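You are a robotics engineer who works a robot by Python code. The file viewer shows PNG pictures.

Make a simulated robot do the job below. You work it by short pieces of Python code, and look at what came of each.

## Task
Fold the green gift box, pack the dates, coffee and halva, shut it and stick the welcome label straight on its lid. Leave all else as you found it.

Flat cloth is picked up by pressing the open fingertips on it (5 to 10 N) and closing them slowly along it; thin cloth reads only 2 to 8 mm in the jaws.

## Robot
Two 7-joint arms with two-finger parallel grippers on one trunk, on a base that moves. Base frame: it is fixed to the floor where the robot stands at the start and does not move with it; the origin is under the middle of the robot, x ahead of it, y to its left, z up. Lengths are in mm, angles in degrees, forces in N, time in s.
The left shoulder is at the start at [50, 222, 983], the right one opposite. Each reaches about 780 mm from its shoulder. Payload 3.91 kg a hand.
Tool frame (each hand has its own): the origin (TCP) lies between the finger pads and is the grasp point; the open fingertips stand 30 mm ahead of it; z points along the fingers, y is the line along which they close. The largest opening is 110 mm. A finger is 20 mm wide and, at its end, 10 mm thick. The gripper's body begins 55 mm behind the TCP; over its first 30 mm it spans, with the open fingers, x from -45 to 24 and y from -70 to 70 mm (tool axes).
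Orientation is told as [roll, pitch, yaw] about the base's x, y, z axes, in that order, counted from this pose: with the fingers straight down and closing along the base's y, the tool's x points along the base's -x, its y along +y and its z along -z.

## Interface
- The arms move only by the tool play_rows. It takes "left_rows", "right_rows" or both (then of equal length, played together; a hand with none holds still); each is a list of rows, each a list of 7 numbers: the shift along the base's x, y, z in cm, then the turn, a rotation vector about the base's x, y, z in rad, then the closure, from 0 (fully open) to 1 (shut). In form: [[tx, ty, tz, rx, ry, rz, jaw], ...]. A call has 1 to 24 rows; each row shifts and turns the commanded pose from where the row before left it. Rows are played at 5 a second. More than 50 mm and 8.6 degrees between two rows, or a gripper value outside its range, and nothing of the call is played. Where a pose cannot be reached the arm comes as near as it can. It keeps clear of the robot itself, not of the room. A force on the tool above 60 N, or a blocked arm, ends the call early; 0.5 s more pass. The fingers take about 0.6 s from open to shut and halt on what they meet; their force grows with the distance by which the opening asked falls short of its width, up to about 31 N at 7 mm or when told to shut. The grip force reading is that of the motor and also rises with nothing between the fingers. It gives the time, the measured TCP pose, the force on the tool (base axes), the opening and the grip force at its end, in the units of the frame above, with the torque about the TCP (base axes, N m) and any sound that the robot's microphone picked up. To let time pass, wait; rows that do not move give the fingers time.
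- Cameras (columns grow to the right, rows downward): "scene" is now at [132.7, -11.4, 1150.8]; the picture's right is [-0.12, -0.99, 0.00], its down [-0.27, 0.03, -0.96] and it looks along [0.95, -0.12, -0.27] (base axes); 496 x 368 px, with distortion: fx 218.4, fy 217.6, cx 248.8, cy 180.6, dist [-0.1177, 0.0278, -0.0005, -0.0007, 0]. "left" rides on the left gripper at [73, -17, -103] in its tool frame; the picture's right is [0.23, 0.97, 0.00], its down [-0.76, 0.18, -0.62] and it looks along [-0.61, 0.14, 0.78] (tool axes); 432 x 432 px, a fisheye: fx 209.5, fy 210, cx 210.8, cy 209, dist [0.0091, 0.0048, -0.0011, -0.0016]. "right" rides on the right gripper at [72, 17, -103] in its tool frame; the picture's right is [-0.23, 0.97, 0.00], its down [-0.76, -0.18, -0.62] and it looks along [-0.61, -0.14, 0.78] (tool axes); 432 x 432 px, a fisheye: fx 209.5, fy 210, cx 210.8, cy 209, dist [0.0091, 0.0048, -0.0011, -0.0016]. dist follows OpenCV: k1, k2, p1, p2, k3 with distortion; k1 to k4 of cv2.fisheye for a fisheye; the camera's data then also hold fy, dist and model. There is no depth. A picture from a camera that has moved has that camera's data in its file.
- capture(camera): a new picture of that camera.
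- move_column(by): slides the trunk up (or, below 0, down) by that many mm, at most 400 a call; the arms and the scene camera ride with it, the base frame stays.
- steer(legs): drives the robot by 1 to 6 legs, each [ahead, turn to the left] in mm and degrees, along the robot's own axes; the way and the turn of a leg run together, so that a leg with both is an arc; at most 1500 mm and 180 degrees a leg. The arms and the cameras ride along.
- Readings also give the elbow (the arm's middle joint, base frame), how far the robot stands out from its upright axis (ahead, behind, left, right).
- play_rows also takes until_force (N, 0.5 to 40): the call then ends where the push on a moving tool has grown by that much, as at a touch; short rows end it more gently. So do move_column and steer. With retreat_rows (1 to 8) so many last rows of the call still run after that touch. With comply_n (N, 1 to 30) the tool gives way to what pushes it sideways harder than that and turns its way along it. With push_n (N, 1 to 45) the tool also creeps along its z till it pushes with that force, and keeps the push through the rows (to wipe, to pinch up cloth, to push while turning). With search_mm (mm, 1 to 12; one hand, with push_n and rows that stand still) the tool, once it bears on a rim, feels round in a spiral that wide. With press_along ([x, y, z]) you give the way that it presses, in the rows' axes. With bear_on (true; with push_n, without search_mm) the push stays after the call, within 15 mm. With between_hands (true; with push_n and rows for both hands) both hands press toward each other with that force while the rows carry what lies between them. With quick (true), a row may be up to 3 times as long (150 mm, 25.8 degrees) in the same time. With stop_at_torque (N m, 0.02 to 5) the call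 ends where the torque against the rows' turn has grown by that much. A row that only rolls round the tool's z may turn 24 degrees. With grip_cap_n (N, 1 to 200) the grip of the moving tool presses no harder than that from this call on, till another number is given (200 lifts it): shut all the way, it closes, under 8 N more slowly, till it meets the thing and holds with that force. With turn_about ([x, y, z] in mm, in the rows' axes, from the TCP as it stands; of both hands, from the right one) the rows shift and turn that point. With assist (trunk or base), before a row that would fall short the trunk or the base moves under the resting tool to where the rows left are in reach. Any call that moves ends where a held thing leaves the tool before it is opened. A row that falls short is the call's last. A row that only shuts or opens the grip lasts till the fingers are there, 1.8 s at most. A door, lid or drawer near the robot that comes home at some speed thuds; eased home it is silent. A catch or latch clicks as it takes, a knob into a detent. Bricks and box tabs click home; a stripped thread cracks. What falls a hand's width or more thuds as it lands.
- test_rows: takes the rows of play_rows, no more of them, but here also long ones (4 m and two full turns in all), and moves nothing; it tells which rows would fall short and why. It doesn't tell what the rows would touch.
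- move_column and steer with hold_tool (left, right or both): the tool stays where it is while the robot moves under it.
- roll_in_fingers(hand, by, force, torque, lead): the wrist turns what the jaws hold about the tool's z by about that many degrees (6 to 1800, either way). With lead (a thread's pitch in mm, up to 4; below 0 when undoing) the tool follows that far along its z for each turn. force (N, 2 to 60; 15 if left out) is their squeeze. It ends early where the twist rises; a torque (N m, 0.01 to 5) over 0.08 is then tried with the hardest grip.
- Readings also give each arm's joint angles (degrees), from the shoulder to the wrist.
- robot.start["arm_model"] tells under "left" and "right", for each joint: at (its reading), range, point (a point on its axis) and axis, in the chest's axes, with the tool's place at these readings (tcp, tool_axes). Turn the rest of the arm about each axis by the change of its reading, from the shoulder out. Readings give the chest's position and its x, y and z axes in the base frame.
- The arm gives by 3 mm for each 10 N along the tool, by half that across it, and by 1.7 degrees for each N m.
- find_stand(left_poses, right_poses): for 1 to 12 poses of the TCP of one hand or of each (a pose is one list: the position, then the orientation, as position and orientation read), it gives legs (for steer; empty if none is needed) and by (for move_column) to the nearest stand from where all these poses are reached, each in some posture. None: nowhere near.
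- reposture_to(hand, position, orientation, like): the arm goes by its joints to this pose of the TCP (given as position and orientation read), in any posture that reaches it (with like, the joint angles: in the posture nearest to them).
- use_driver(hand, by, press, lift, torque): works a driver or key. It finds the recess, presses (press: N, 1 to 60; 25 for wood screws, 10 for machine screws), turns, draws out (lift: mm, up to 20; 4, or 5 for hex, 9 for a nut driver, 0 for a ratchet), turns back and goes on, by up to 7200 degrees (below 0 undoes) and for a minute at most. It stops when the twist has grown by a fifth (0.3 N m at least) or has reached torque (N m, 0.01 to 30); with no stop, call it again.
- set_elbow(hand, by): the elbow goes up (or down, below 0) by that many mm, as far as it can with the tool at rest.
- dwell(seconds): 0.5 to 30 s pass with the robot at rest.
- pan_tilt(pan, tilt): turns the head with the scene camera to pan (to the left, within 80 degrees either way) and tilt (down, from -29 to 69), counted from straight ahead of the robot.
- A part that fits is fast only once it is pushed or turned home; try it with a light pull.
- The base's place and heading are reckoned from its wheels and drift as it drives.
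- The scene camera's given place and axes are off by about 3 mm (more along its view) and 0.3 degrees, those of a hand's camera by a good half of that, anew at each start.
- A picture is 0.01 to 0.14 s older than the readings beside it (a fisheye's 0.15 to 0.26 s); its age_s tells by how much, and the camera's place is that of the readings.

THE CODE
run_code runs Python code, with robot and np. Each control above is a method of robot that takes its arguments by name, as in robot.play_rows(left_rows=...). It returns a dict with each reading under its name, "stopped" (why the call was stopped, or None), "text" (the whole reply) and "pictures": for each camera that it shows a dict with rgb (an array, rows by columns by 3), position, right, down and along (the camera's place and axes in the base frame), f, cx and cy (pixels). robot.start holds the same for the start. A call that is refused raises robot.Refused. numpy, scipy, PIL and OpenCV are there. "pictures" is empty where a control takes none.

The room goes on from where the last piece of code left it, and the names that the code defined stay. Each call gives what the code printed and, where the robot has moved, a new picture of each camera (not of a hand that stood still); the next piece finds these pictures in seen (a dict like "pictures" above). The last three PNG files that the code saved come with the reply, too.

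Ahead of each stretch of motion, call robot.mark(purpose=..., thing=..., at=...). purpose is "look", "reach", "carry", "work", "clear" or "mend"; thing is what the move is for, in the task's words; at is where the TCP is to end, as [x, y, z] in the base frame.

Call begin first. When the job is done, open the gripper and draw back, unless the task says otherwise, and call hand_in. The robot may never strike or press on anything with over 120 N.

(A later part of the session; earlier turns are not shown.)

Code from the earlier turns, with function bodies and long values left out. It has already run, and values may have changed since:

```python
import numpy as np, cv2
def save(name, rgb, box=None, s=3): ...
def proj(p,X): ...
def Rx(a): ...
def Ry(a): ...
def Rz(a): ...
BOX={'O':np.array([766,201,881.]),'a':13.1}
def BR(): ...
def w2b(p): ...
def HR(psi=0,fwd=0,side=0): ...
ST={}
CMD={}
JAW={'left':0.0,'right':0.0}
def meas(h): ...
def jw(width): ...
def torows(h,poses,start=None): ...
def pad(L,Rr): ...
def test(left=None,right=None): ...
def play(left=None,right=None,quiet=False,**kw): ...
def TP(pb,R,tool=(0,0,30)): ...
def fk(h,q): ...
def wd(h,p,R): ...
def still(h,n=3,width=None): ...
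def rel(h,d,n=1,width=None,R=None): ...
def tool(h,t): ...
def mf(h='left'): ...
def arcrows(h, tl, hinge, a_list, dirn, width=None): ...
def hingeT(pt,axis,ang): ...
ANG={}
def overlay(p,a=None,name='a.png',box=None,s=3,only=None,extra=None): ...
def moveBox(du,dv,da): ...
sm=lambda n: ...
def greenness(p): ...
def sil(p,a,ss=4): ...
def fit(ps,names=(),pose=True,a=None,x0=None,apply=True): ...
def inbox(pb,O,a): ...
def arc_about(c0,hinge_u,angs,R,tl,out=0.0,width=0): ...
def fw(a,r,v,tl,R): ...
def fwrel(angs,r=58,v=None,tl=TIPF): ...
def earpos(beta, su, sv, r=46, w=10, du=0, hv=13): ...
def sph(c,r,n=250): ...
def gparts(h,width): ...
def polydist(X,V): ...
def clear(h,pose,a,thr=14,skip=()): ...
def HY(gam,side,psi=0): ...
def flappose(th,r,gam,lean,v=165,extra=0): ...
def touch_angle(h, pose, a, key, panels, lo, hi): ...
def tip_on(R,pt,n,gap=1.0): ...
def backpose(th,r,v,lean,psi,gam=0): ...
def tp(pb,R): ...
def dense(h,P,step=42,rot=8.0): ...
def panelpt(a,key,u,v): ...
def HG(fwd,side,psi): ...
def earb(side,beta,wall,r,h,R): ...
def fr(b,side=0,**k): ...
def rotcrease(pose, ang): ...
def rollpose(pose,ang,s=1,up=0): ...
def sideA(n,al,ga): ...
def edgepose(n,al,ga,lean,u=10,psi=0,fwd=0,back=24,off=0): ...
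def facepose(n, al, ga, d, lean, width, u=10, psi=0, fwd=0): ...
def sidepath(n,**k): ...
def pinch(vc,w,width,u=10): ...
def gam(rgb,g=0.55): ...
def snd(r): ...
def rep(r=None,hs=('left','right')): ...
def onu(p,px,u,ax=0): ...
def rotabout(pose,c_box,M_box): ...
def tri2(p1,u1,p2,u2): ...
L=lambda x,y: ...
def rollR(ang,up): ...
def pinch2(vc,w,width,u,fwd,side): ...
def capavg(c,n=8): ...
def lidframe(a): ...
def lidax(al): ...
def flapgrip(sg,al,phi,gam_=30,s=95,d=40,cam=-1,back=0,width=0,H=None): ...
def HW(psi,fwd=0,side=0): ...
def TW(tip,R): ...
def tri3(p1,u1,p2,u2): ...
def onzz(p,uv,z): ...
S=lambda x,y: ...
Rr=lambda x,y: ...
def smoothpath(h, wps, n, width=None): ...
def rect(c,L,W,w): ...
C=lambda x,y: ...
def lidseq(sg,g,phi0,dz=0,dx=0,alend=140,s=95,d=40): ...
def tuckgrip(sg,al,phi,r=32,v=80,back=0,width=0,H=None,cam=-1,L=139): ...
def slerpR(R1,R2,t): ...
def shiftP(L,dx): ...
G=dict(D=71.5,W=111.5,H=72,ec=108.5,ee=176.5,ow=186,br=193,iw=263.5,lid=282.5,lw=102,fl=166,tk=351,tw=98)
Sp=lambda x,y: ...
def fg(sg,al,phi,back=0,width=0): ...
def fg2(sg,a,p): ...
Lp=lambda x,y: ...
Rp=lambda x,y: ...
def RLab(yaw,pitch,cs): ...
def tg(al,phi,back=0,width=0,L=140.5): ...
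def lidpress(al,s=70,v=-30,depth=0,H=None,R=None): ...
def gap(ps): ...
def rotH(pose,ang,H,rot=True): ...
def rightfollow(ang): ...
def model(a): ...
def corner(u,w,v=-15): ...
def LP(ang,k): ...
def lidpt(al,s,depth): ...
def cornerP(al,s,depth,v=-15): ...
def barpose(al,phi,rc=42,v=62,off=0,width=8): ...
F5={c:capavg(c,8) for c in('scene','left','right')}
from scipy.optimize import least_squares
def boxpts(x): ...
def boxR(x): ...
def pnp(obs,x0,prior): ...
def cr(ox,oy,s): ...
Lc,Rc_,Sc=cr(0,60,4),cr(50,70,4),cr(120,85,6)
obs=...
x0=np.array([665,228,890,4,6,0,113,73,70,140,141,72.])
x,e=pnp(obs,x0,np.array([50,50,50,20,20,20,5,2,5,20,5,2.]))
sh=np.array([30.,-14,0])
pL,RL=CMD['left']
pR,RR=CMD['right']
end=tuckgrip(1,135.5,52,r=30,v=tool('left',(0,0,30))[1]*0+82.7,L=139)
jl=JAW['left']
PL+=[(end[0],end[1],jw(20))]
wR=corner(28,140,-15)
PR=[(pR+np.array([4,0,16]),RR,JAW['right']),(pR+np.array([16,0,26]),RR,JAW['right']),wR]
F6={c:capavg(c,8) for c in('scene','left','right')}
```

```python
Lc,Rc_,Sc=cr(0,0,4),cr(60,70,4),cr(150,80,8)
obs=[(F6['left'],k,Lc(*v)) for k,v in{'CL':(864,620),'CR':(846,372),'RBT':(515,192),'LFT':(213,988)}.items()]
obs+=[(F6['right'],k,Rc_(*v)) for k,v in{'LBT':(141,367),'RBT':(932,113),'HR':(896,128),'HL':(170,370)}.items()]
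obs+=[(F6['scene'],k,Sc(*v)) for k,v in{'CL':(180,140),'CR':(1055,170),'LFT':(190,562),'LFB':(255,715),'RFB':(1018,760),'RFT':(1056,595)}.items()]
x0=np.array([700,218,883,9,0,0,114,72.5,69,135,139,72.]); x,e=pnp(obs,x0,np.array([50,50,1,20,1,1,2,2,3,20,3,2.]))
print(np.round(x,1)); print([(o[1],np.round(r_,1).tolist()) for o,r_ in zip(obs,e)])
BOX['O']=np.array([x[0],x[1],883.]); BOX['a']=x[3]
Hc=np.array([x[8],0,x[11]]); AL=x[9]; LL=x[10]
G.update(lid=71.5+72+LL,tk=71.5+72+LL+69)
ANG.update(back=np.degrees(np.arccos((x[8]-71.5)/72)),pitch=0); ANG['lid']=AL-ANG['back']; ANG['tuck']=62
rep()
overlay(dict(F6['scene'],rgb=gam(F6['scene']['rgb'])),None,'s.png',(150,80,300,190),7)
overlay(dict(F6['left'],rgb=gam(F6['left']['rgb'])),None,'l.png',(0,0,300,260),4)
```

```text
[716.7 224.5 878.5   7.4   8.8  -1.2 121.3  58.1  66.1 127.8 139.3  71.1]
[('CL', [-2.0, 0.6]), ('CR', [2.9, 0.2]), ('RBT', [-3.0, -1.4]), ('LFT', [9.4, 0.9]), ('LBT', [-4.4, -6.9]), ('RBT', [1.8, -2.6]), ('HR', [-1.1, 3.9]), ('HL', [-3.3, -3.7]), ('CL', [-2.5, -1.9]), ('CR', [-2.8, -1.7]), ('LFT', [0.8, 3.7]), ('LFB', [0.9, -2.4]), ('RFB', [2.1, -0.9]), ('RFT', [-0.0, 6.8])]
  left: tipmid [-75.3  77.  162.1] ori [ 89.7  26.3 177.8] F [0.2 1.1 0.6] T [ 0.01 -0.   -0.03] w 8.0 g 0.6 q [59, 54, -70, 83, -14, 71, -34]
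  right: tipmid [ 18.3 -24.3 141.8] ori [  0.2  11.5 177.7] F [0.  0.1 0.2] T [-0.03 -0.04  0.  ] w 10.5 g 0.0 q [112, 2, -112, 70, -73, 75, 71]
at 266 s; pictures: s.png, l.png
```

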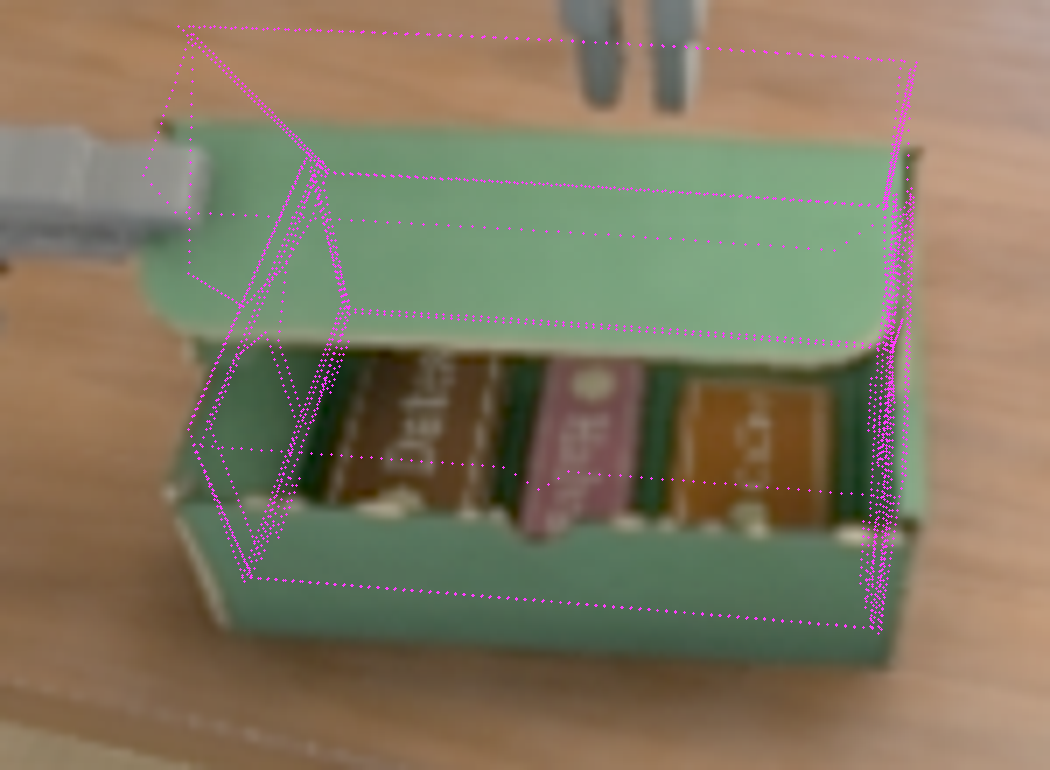

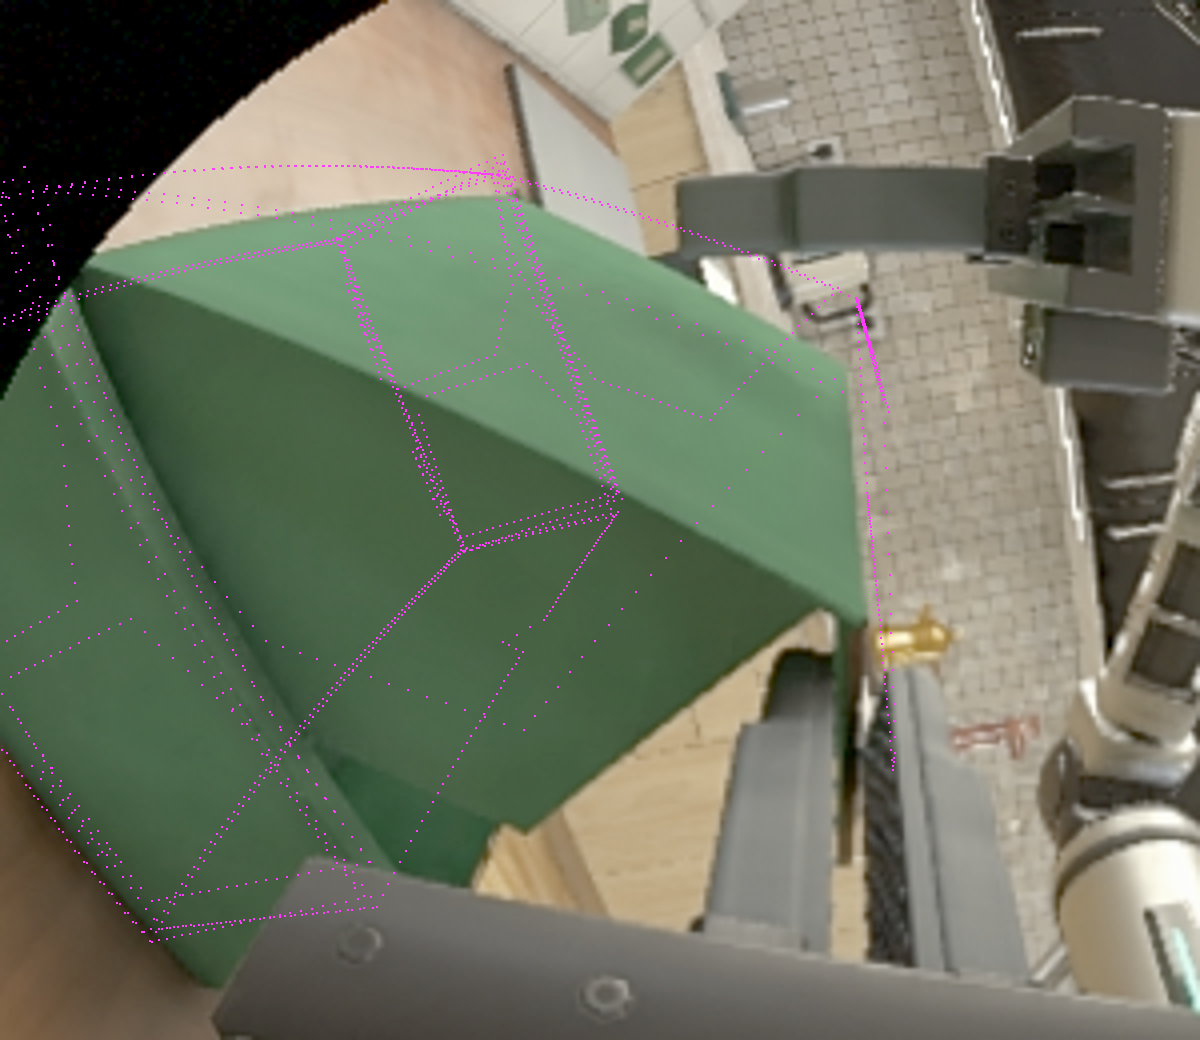

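```python
import inspect
F7={c:capavg(c) for c in ('scene','left','right')}
save('s.png',gam(F7['scene']['rgb'],0.7),s=2.5)
save('l.png',gam(F7['left']['rgb'],0.7),s=2.5)
save('r.png',gam(F7['right']['rgb'],0.7),s=2.5)
print(obs if len(str(obs))<2000 else [(o[1:]) for o in obs])
print(meas('left'),meas('right'))
```

```text
[('CL', (215.625, 154.625)), ('CR', (211.125, 92.625)), ('RBT', (128.375, 47.625)), ('LFT', (52.875, 246.625)), ('LBT', (94.875, 161.375)), ('RBT', (292.625, 97.875)), ('HR', (283.625, 101.625)), ('HL', (102.125, 162.125)), ('CL', (172.0625, 97.0625)), ('CR', (281.4375, 100.8125)), ('LFT', (173.3125, 149.8125)), ('LFB', (181.4375, 168.9375)), ('RFB', (276.8125, 174.5625)), ('RFT', (281.5625, 153.9375))]
(array([ 629.3,  321. , 1045.2]), array([[ 0.89279685, -0.44076709,  0.09294169],
       [ 0.08125088, -0.04537055, -0.99566049],
       [ 0.44307119,  0.89647414, -0.00469397]])) (array([ 732.1,  202.4, 1054.2]), array([[ 0.97604525,  0.08820059,  0.19888774],
       [ 0.08710972, -0.99609686,  0.01424573],
       [ 0.19936793,  0.00342058, -0.97991873]]))
at 266 s; pictures: s.png, l.png, r.png
```

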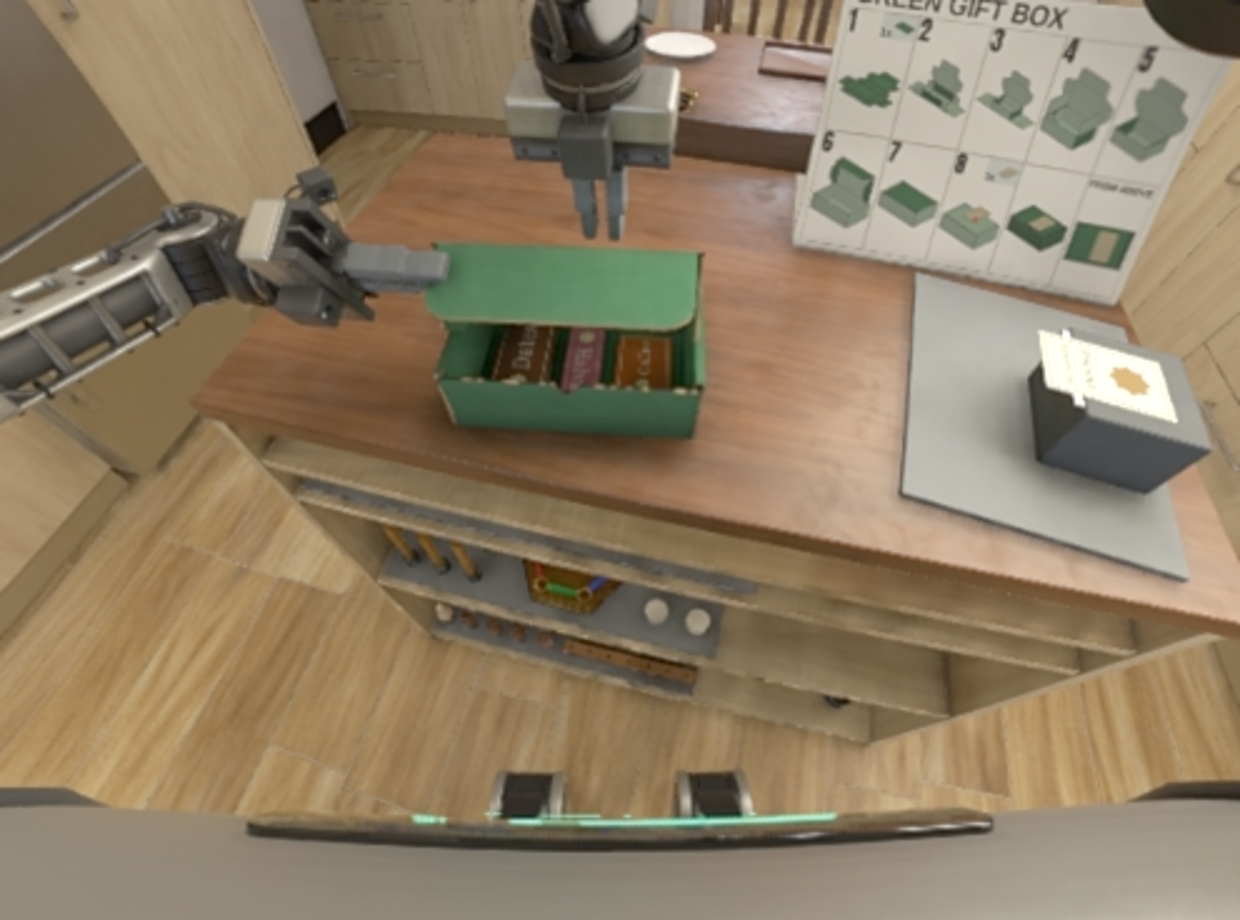

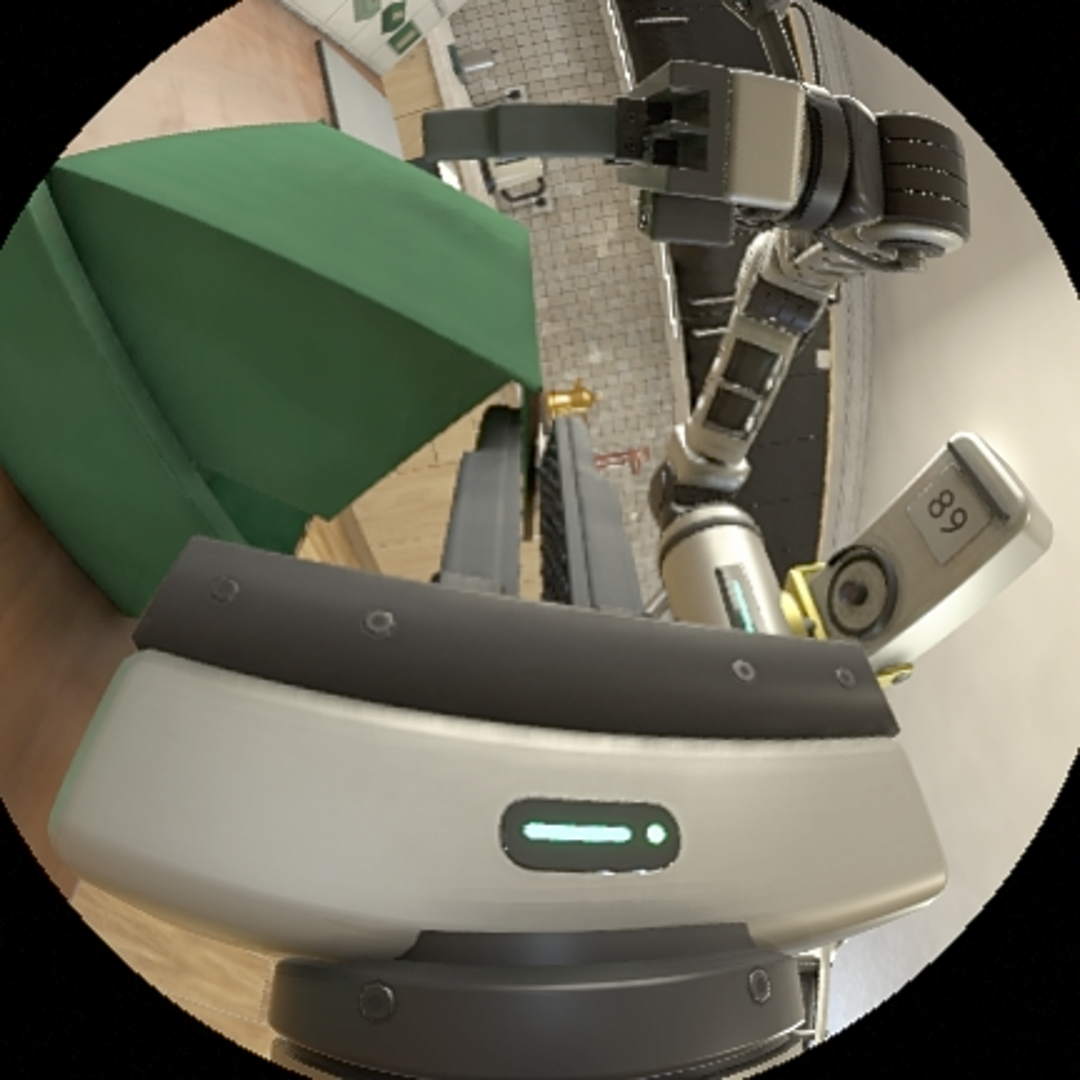

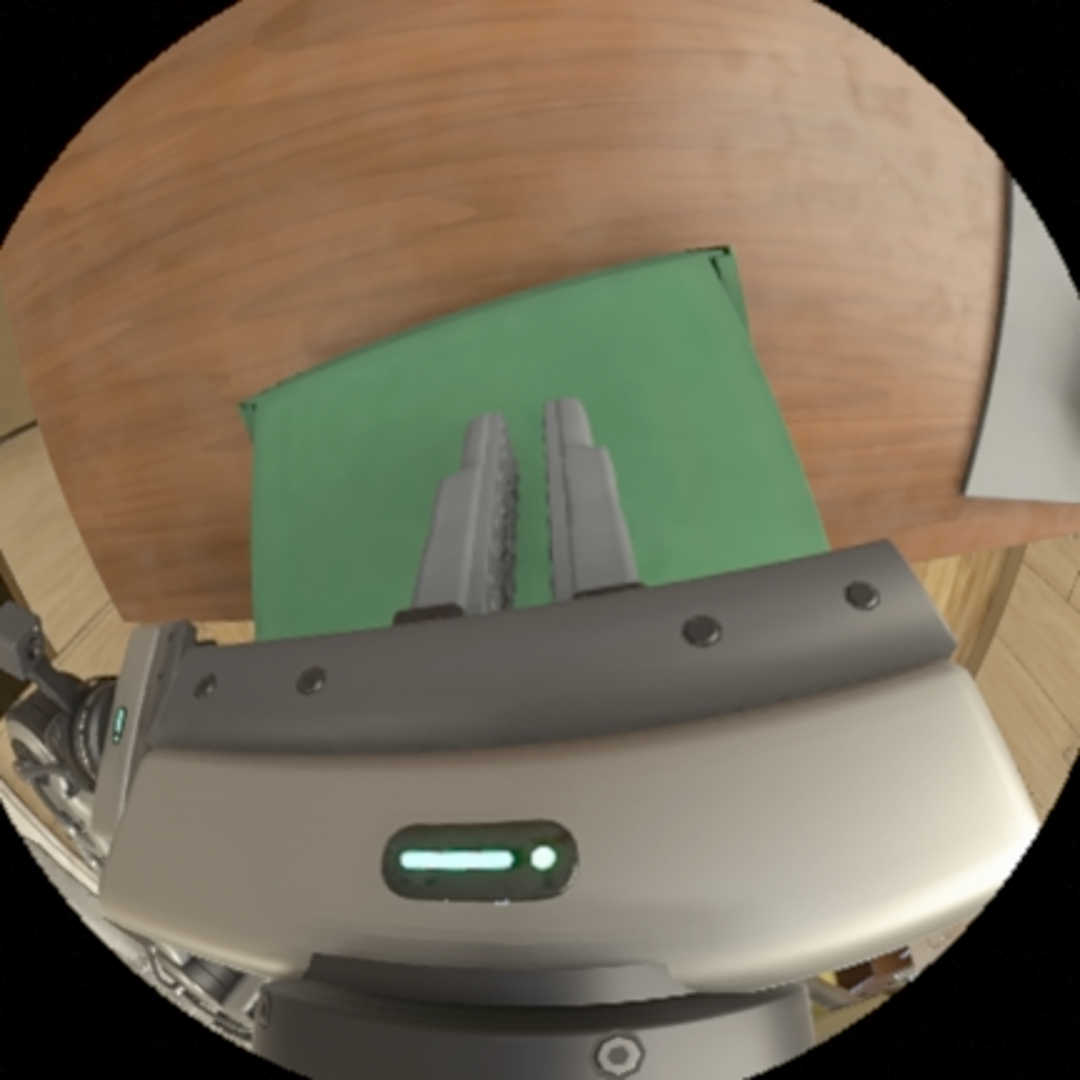

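```python
def bxs(x0,x1,y0,y1,z0,z1,st=5):
    g=[np.linspace(a,b,max(2,int(np.ceil(abs(b-a)/st))+1)) for a,b in((x0,x1),(y0,y1),(z0,z1))]
    X=np.array(np.meshgrid(*g,indexing='ij')).reshape(3,-1).T
    m=np.zeros(len(X),bool)
    for k in range(3): m|=(X[:,k]==g[k][0])|(X[:,k]==g[k][-1])
    return X[m]
def gparts(h,width):
    w=width/2; s=-1 if h=='left' else 1
    f=np.vstack([bxs(-10,10,w,w+10,0,30,3),bxs(-10,10,w,w+14,-44,0,4),bxs(-12,12,w,w+15,-56,-44,4)])
    a=np.linspace(0,2*np.pi,40,endpoint=False)
    cyl=np.vstack([np.c_[42*np.cos(a),42*np.sin(a),np.full(40,z)] for z in np.arange(-106,-165,-6)])
    return {'f+':f,'f-':f*[1,-1,1],'body':np.vstack([bxs(-24,24,-57,57,-106,-55),bxs(-45,-24,-30,30,-106,-60)]),'wrist':np.vstack([cyl,sph([0,0,-190],55,500)]),
            'cam':np.vstack([sph([80,19*s,-112],21,160),np.linspace([40,5*s,-125],[80,19*s,-120],10)])}
ob2=[o for i,o in enumerate(obs) if i!=3]
x0=np.array([700,218,883,9,0,0,114,72.3,69,135,139.5,72.])
prior=np.array([50,50,1,20,.3,.3,1,1,2,10,1.5,1])
x,res_=pnp(ob2,x0,prior)
print(x.round(1)); 
for o,r_ in zip(ob2,res_): print(o[1],r_.round(1))
BOX['O']=np.array([x[0],x[1],883.]); BOX['a']=float(x[3])
Hc=np.array([x[8],0,x[11]]); AL=float(x[9]); LL=float(x[10])
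G['lid']=143.5+LL; G['tk']=G['lid']+69
ANG['back']=90+np.degrees(np.arcsin((71.5-x[8])/72)); ANG['lid']=AL-ANG['back']; ANG['tuck']=62
print(ANG)
overlay(F7['scene'],ANG,'s.png',box=(150,70,310,190),s=7)
overlay(F7['left'],ANG,'l.png',box=(0,30,280,270),s=4)
overlay(F7['right'],ANG,'r.png',box=(70,70,350,270),s=4)
```

```text
[7.009e+02 2.199e+02 8.831e+02 8.900e+00 1.000e-01 0.000e+00 1.141e+02
 7.160e+01 6.990e+01 1.361e+02 1.399e+02 7.260e+01]
CL [-0.2  0.8]
CR [-0.2 -1.3]
RBT [-0.4 -0.9]
LBT [-0.5  0.3]
RBT [-0.5  1.2]
HR [-0.8  1.8]
HL [-0.2 -1.4]
CL [ 0.3 -0.8]
CR [ 0.9 -0.2]
LFT [ 0.7 -2. ]
LFB [ 1.2 -0. ]
RFB [1.3 0.5]
RFT [0.8 0.1]
{'tilt': 0, 'back': np.float64(91.30338097654567), 'front': 85, 'earfL': 90, 'earfR': 90, 'lid': np.float64(44.75968156220921), 'flapL': 86, 'earbL': 90, 'earbR': 90, 'roll': 0, 'sideL': 90, 'sideR': 90, 'inR': 180, 'inL': 180, 'flapR': 86, 'tuck': 62, 'pitch': 0}
at 266 s; pictures: s.png, l.png, r.png
```

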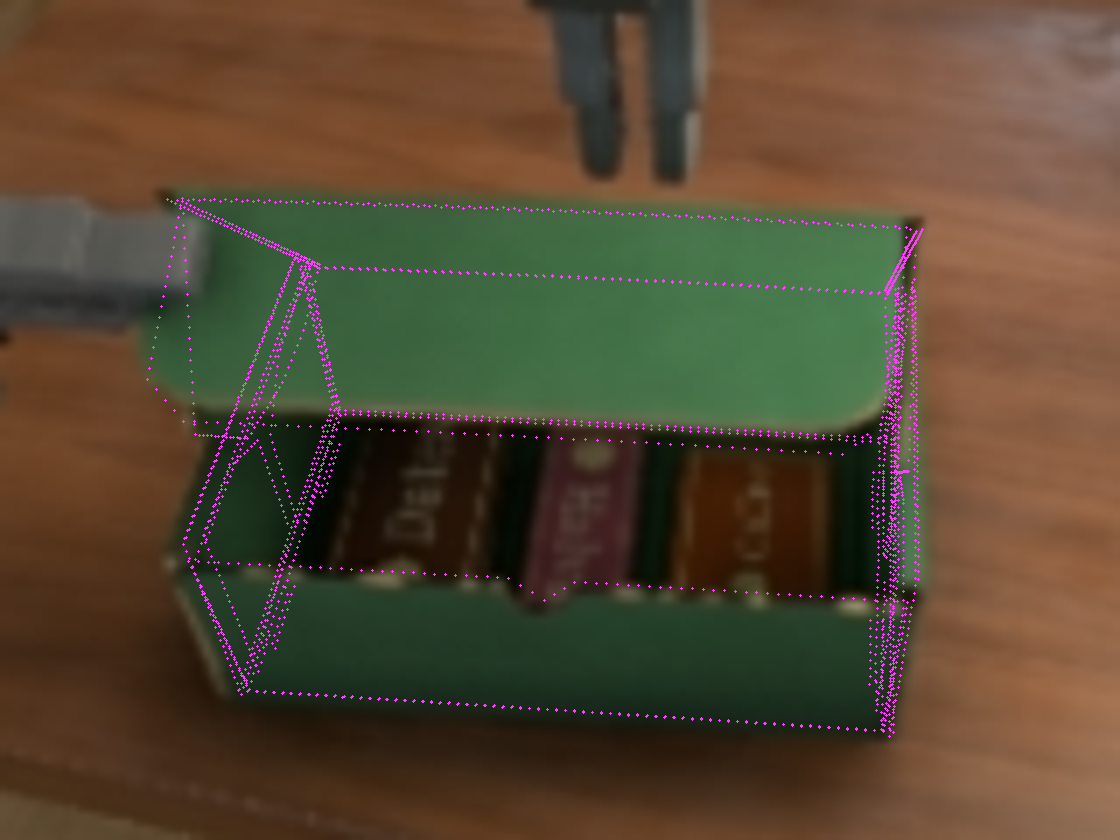

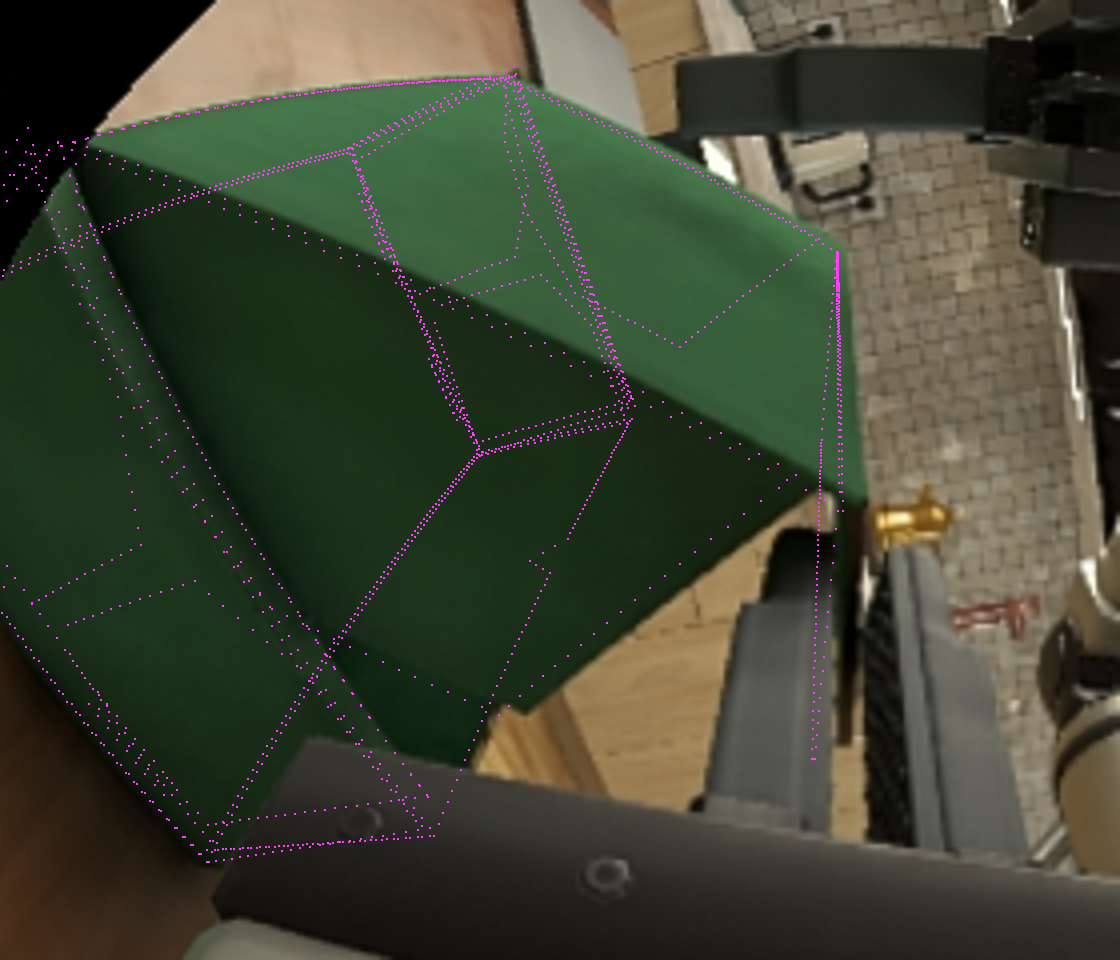

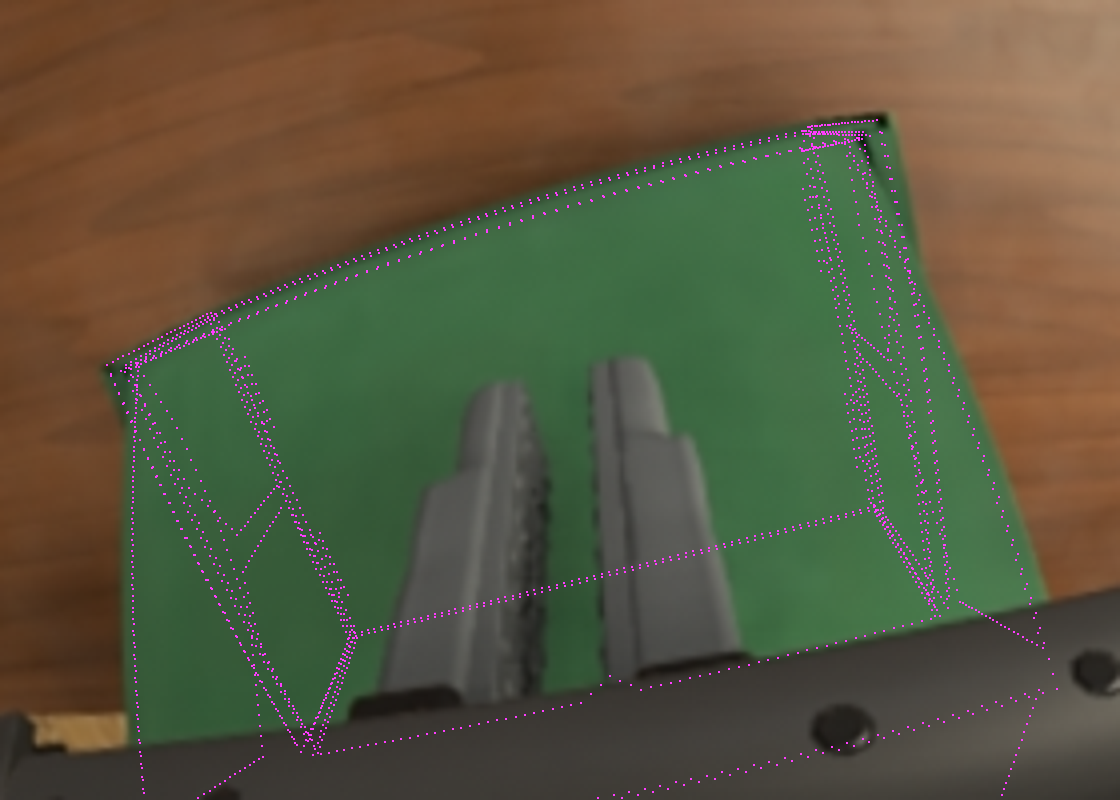

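```python
c_=cr(0,30,4)
for nm,px,v in (('crease outer',(866,498),103),('flap corner',(818,491),103),('flap low corner',(525,712),105),('hinge',(88,146),103),('tuck edge low',(845,743),96),('frontwall top',(505,706),None)):
    if v: print(nm,onu(F7['left'],c_(*px),v,1).round(1))
AL=135.; ANG['lid']=AL-ANG['back']
M_,_=model(ANG); print(M_['flapL'].round(0) if 'flapL' in M_ else M_.keys())
print('L tip',tool('left',(0,0,30)).round(1),'R corner',tool('right',(-9,0,30)).round(1), ST['left_joint angles'],ST['right_joint angles'])
print((BR().T@meas('left')[1]).round(3))
V_=np.array([0,1.,0])
def pushpose(al,phi,rc=43,v=45,off=0,width=2,lead=12,g_=22,cap=260):
    et,nt=lidax(al+phi); e2,n2=lidax(min(al+phi+lead,cap)); g=np.radians(g_)
    z=-V_*np.cos(g)+n2*np.sin(g); x=-e2; y=np.cross(z,x); R=BR()@np.c_[x,y,z]
    pt=Hc+LL*lidax(al)[0]+rc*et-nt*(1.15+off)+V_*v
    return (TP(pt,R,(-10,-(10+width/2),30)),R,jw(width))
Rq=HR(-179.9,12)
JAW['left']=jw(8)
def A_(al,phi): a=dict(ANG); a['lid']=al-a['back']; a['tuck']=phi; return a
for al,phi in ((135,62),(139,85),(144,110),(150,112),(156,108),(158,106)):
    P=pushpose(al,phi); tip=Hc+LL*lidax(al)[0]+69*lidax(al+phi)[0]
    print(al,phi,'tip',tip.round(0),'L:',clear('left',P,A_(al,phi),12),'| R:',clear('right',cornerP(al,85,0,20),A_(al,phi),12), round(wd('left',P[0],P[1])), round(wd('right',*cornerP(al,85,0,20)[:2])))
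```

```text
crease outer [-30.  103.  171.2]
flap corner [-27.3 103.  164.8]
flap low corner [-53.7 105.  105.2]
hinge [ 64.9 103.   77. ]
tuck edge low [-82.3  96.  156.1]
[[ 68. 101.  73.]
 [ 45. 103.  64.]
 [ 16. 104.  63.]
 [-20. 105.  70.]
 [-52. 105. 103.]
 [-23. 101. 164.]]
L tip [-57.1  80.9 162.1] R corner [ 25.3 -22.  140. ] [59.1, 54.5, -70.2, 83.3, -14.3, 71.4, -34.4] [111.9, 2.5, -112.5, 69.9, -72.8, 75.3, 71.1]
[[ 0.895 -0.442 -0.061]
 [-0.057  0.023 -0.998]
 [ 0.443  0.896 -0.005]]
135 62 tip [-95.   0. 151.] L: f-/tuck 4 | R: f+/lid 2, f-/lid 2 370 510
139 85 tip [-85.   0. 116.] L: f-/tuck 3 | R: f+/lid 3, f-/lid 3 351 506
144 110 tip [-62.   0.  89.] L: f-/tuck 3 | R: f+/lid 3, f-/lid 3 365 502
150 112 tip [-61.   0.  74.] L: f-/tuck 2 | R: f+/lid 3, f-/lid 3 369 498
156 108 tip [-65.   0.  61.] L: f-/tuck 1 | R: f+/lid 3, f-/lid 3 371 494
158 106 tip [-67.   0.  56.] L: f-/tuck 1 | R: f+/lid 3, f-/lid 3 372 493
at 266 s; pictures: none, as the robot has not moved
```

```python
p0,R0_=CMD['left']
W3=pushpose(135,60,rc=39,v=88,off=12,width=2); W4=pushpose(135,60,rc=43,v=45,off=3,width=2)
nt0=BR()@lidax(195)[1]
W1=(p0-27*R0_[:,2],R0_); W2=(p0-29*R0_[:,2]-nt0*24, slerpR(R0_,W3[1],0.5))
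PL=smoothpath('left',[W1,W2,W3[:2],W4[:2]],12)
PL=[(p,R,jw(16) if i<5 else jw(2)) for i,(p,R,j) in enumerate(PL)]
for i,P in enumerate(PL): print(i,w2b(P[0]+30*P[1][:,2]).round(0),round(110*(1-P[2])),clear('left',P,A_(135,60),8))
PR=smoothpath('right',[cornerP(135,76,-7,5)[:2],cornerP(135,85,-1.5,20)[:2]],len(PL))
al_s=np.linspace(135,144,10); ph_s=np.linspace(60,110,10)
test(PL+[pushpose(a,b) for a,b in zip(al_s,ph_s)]+[pushpose(157,108)],PR+[cornerP(a,85,3,20) for a in al_s]+[cornerP(157,85,3,20)])
```

```text
0 [-56.  96. 162.] 16 f+/tuck 6, f-/tuck 6
1 [-55. 108. 162.] 16 
2 [-56. 109. 165.] 16 
3 [-57. 109. 171.] 16 
4 [-58. 110. 178.] 16 
5 [-59. 110. 182.] 2 
6 [-61. 104. 185.] 2 
7 [-64.  95. 188.] 2 
8 [-66.  84. 188.] 2 
9 [-67.  69. 186.] 2 
10 [-67.  52. 182.] 2 
11 [-67.  41. 178.] 2 f-/tuck 7
every row is in reach
at 266 s; pictures: scene
```

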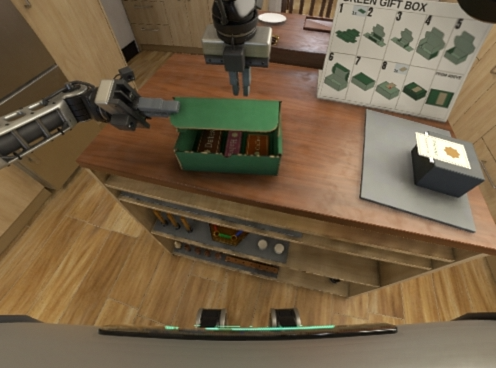

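```python
PL2=[(p0-5*R0_[:,2],R0_,jw(16))]+PL
PR2=smoothpath('right',[cornerP(135,76,-7,5)[:2],cornerP(135,85,-1.5,20)[:2]],len(PL2))
robot.mark(purpose='reach',thing='gift box tuck flap',at=[float(v) for v in PL2[-1][0]])
r=play(PL2,PR2)
print('L corner',tool('left',(-10,-11,30)).round(1),'R corner',tool('right',(-9,0,30)).round(1))
F8={c:capavg(c,4) for c in ('scene','left','right')}
overlay(F8['scene'],A_(135,60),'s.png',box=(150,70,310,190),s=6)
overlay(F8['left'],A_(135,60),'l.png',box=(0,30,330,290),s=3.5)
```

```text
t 269.2 stopped:  
  left: tipmid [-69.3  40.  178.9] ori [  68.2   26.7 -179.9] F [ 0.2 -0.9 -0.4] T [ 0.    0.03 -0.04] w 0.0 g 23.8 q [70, 64, -75, 110, -38, 43, -6]
  right: tipmid [ 20.8  20.3 137.9] ori [   0.3   11.9 -179.8] F [ 0.7 -0.1  0.7] T [-0.   -0.01  0.01] w 10.5 g 0.0 q [111, -4, -111, 66, -73, 75, 70]
L corner [-73.7  44.1 165.3] R corner [ 12.   20.3 136.1]
at 269 s; pictures: scene, right, left, s.png, l.png
```

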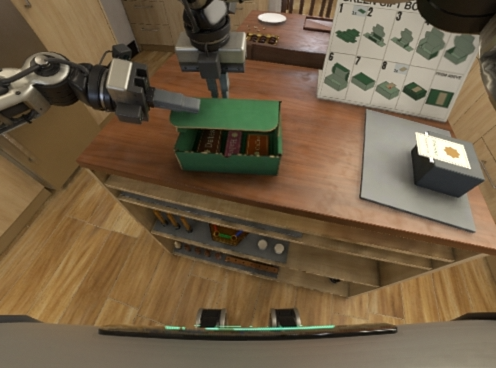

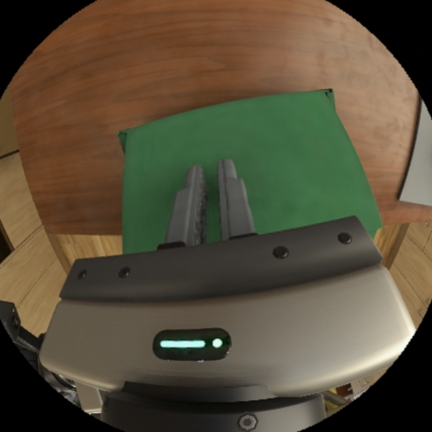

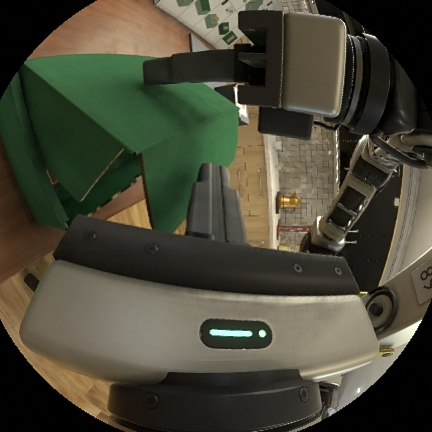

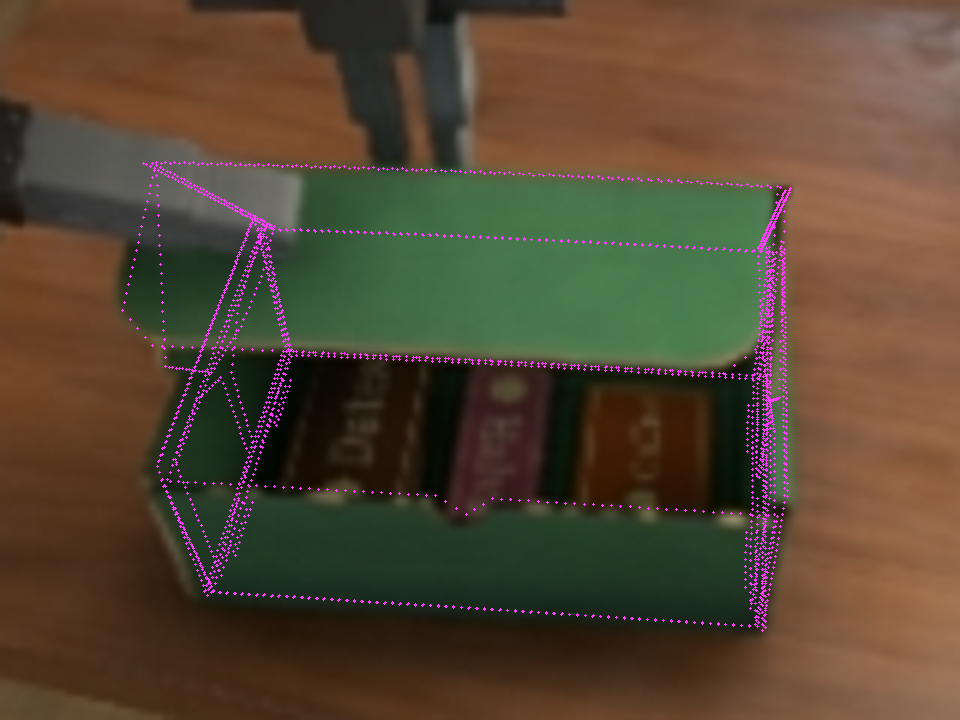

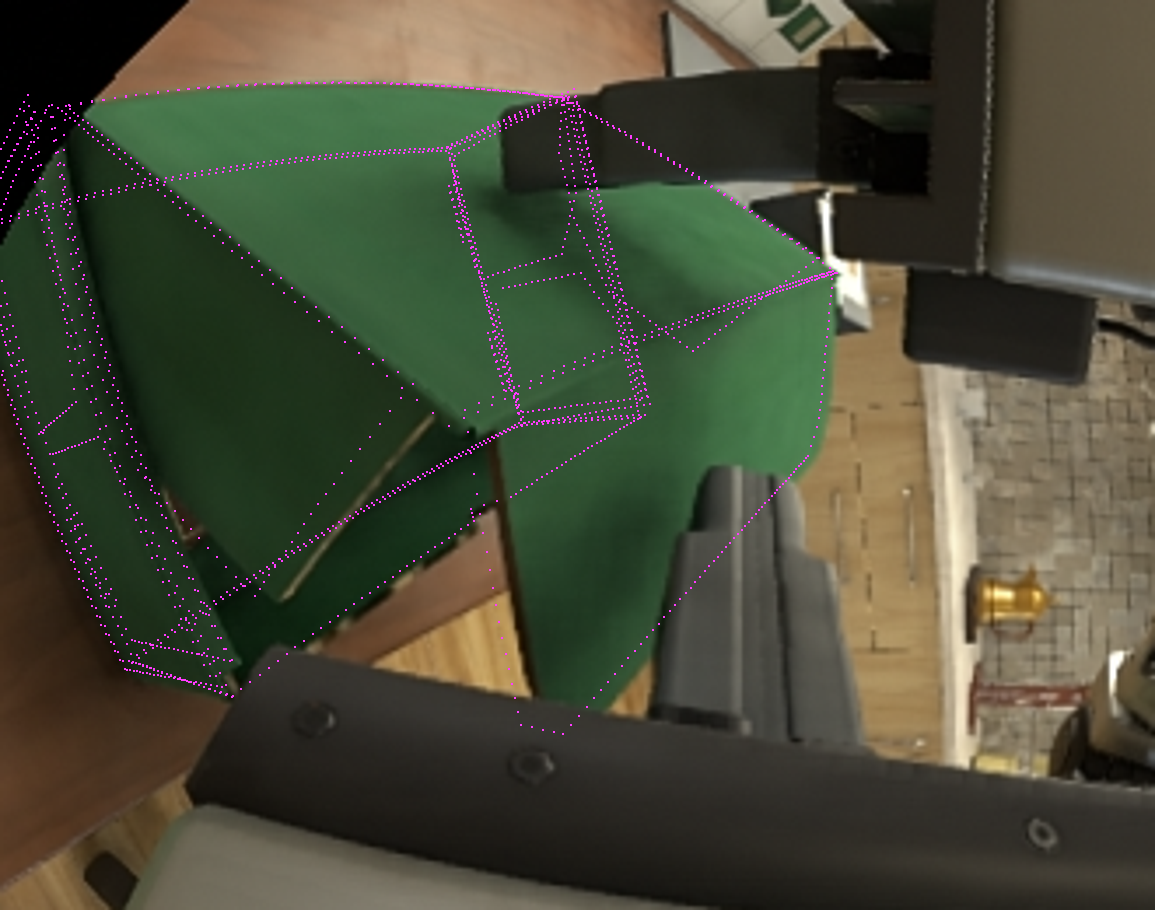

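```python
c7=cr(0,30,4); c8=cr(0,30,3.5)
for nm,a,b in (('crease outer',(866,498),(478,434)),('flap corner',(818,491),(433,413)),('flap low',(525,712),(283,600)),('far crease',(847,250),(835,272))):
    X,e=tri3(F7['left'],c7(*a),F8['left'],c8(*b)); print(nm,w2b(X).round(1),round(e,1), onu(F8['left'],c8(*b),103 if nm!='far crease' else -103,1).round(1))
print(onu(F8['left'],c8(537,697),98,1).round(1),onu(F8['left'],c8(497,432),98,1).round(1))
save('l.png',gam(F8['left']['rgb'],0.6),box=(0,100,200,260),s=6)
```

```text
crease outer [-32.4  98.7 170.7] 0.3 [-31.6 103.  174.9]
flap corner [-28.   99.7 164.7] 0.8 [-27.6 103.  168.2]
flap low [-56.2  99.6 102.1] 1.1 [-54.5 103.  108.7]
far crease [-29.3 -92.  171.4] 0.4 [ -29.7 -103.   168.5]
[-75.9  98.  163.1] [-32.8  98.  173.5]
at 269 s; pictures: l.png
```

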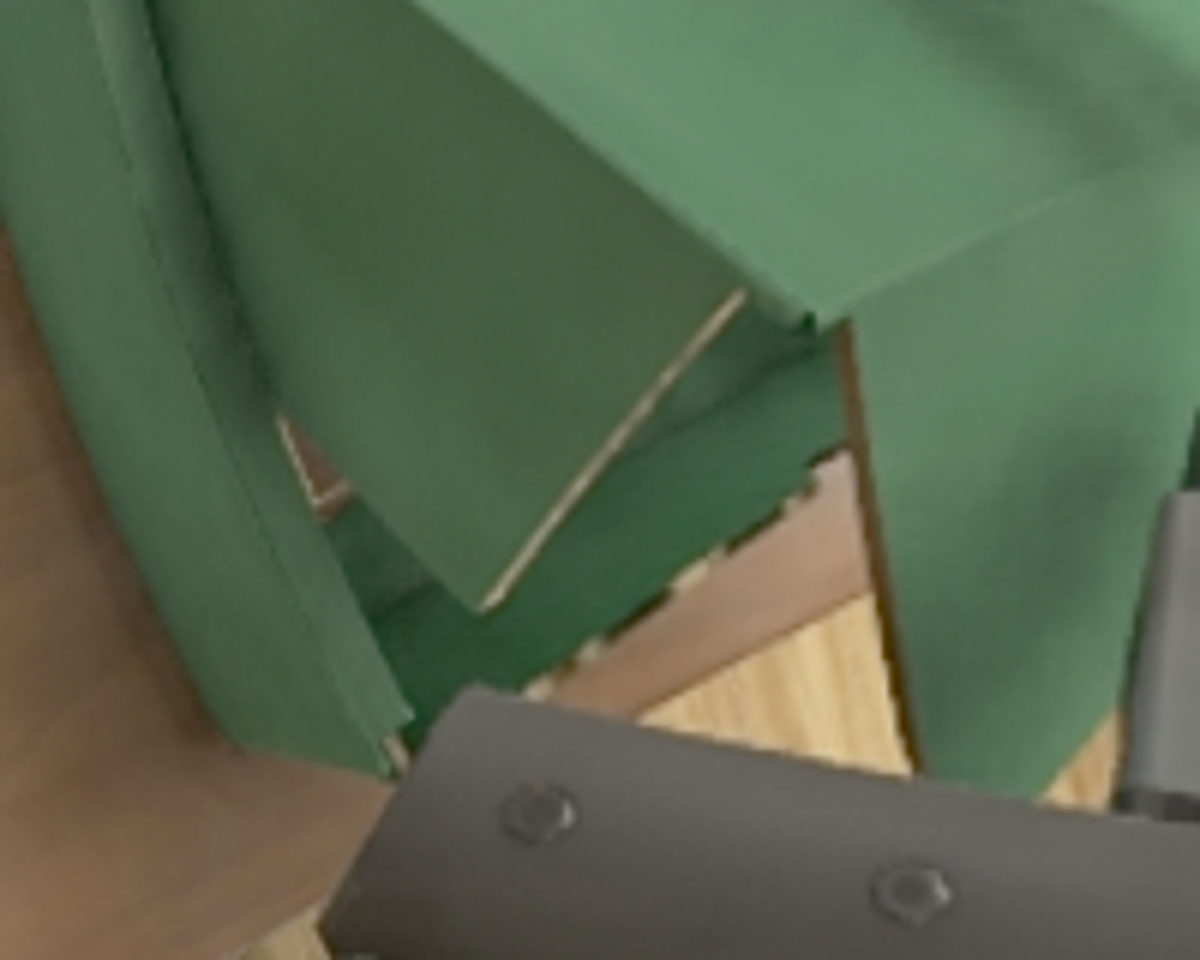

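```python
LL=141.; G['lid']=143.5+LL; G['tk']=G['lid']+69
t=np.linspace(0,1,13)[1:]
ph_s=60+50*t; al_s=135.7+8.8*t**1.2; off_s=np.interp(t,[0,0.1,1],[3,0,-3]); dp=np.interp(t,[0,0.25,1],[-1.5,3,5])
PL=[pushpose(a,b,off=o) for a,b,o in zip(al_s,ph_s,off_s)]
PR=[cornerP(a,85,d,20) for a,d in zip(al_s,dp)]
robot.mark(purpose='work',thing='gift box tuck flap',at=[float(v) for v in PL[-1][0]])
r=play(PL,PR)
print('L corner',tool('left',(-10,-10,30)).round(1),'R corner',tool('right',(-9,0,30)).round(1))
F9={c:capavg(c,4) for c in ('scene','left','right')}
overlay(F9['scene'],A_(144,106),'s.png',box=(150,70,310,190),s=6)
overlay(F9['left'],A_(144,106),'l.png',box=(0,60,330,320),s=3.5)
save('l2.png',gam(F9['left']['rgb'],0.6),box=(0,60,330,320),s=3.5)
```

```text
t 272.0 stopped:  
  left: tipmid [-65.   40.1 122.9] ori [ 67.2  79.7 178.9] F [-4.7 -0.5 -1.5] T [ 0.02  0.07 -0.09] w 0.0 g 23.9 q [33, 61, -52, 111, -28, 31, -83]
  right: tipmid [  9.1  20.6 123.5] ori [ 1.000e-01  1.230e+01 -1.799e+02] F [ 4.1 -0.6  5.5] T [ 0.01 -0.08 -0.02] w 10.5 g 0.2 q [110, -3, -112, 70, -74, 73, 74]
L corner [-57.6  43.8 111.4] R corner [  0.3  20.5 121.6]
at 272 s; pictures: scene, right, left, s.png, l.png, l2.png
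```

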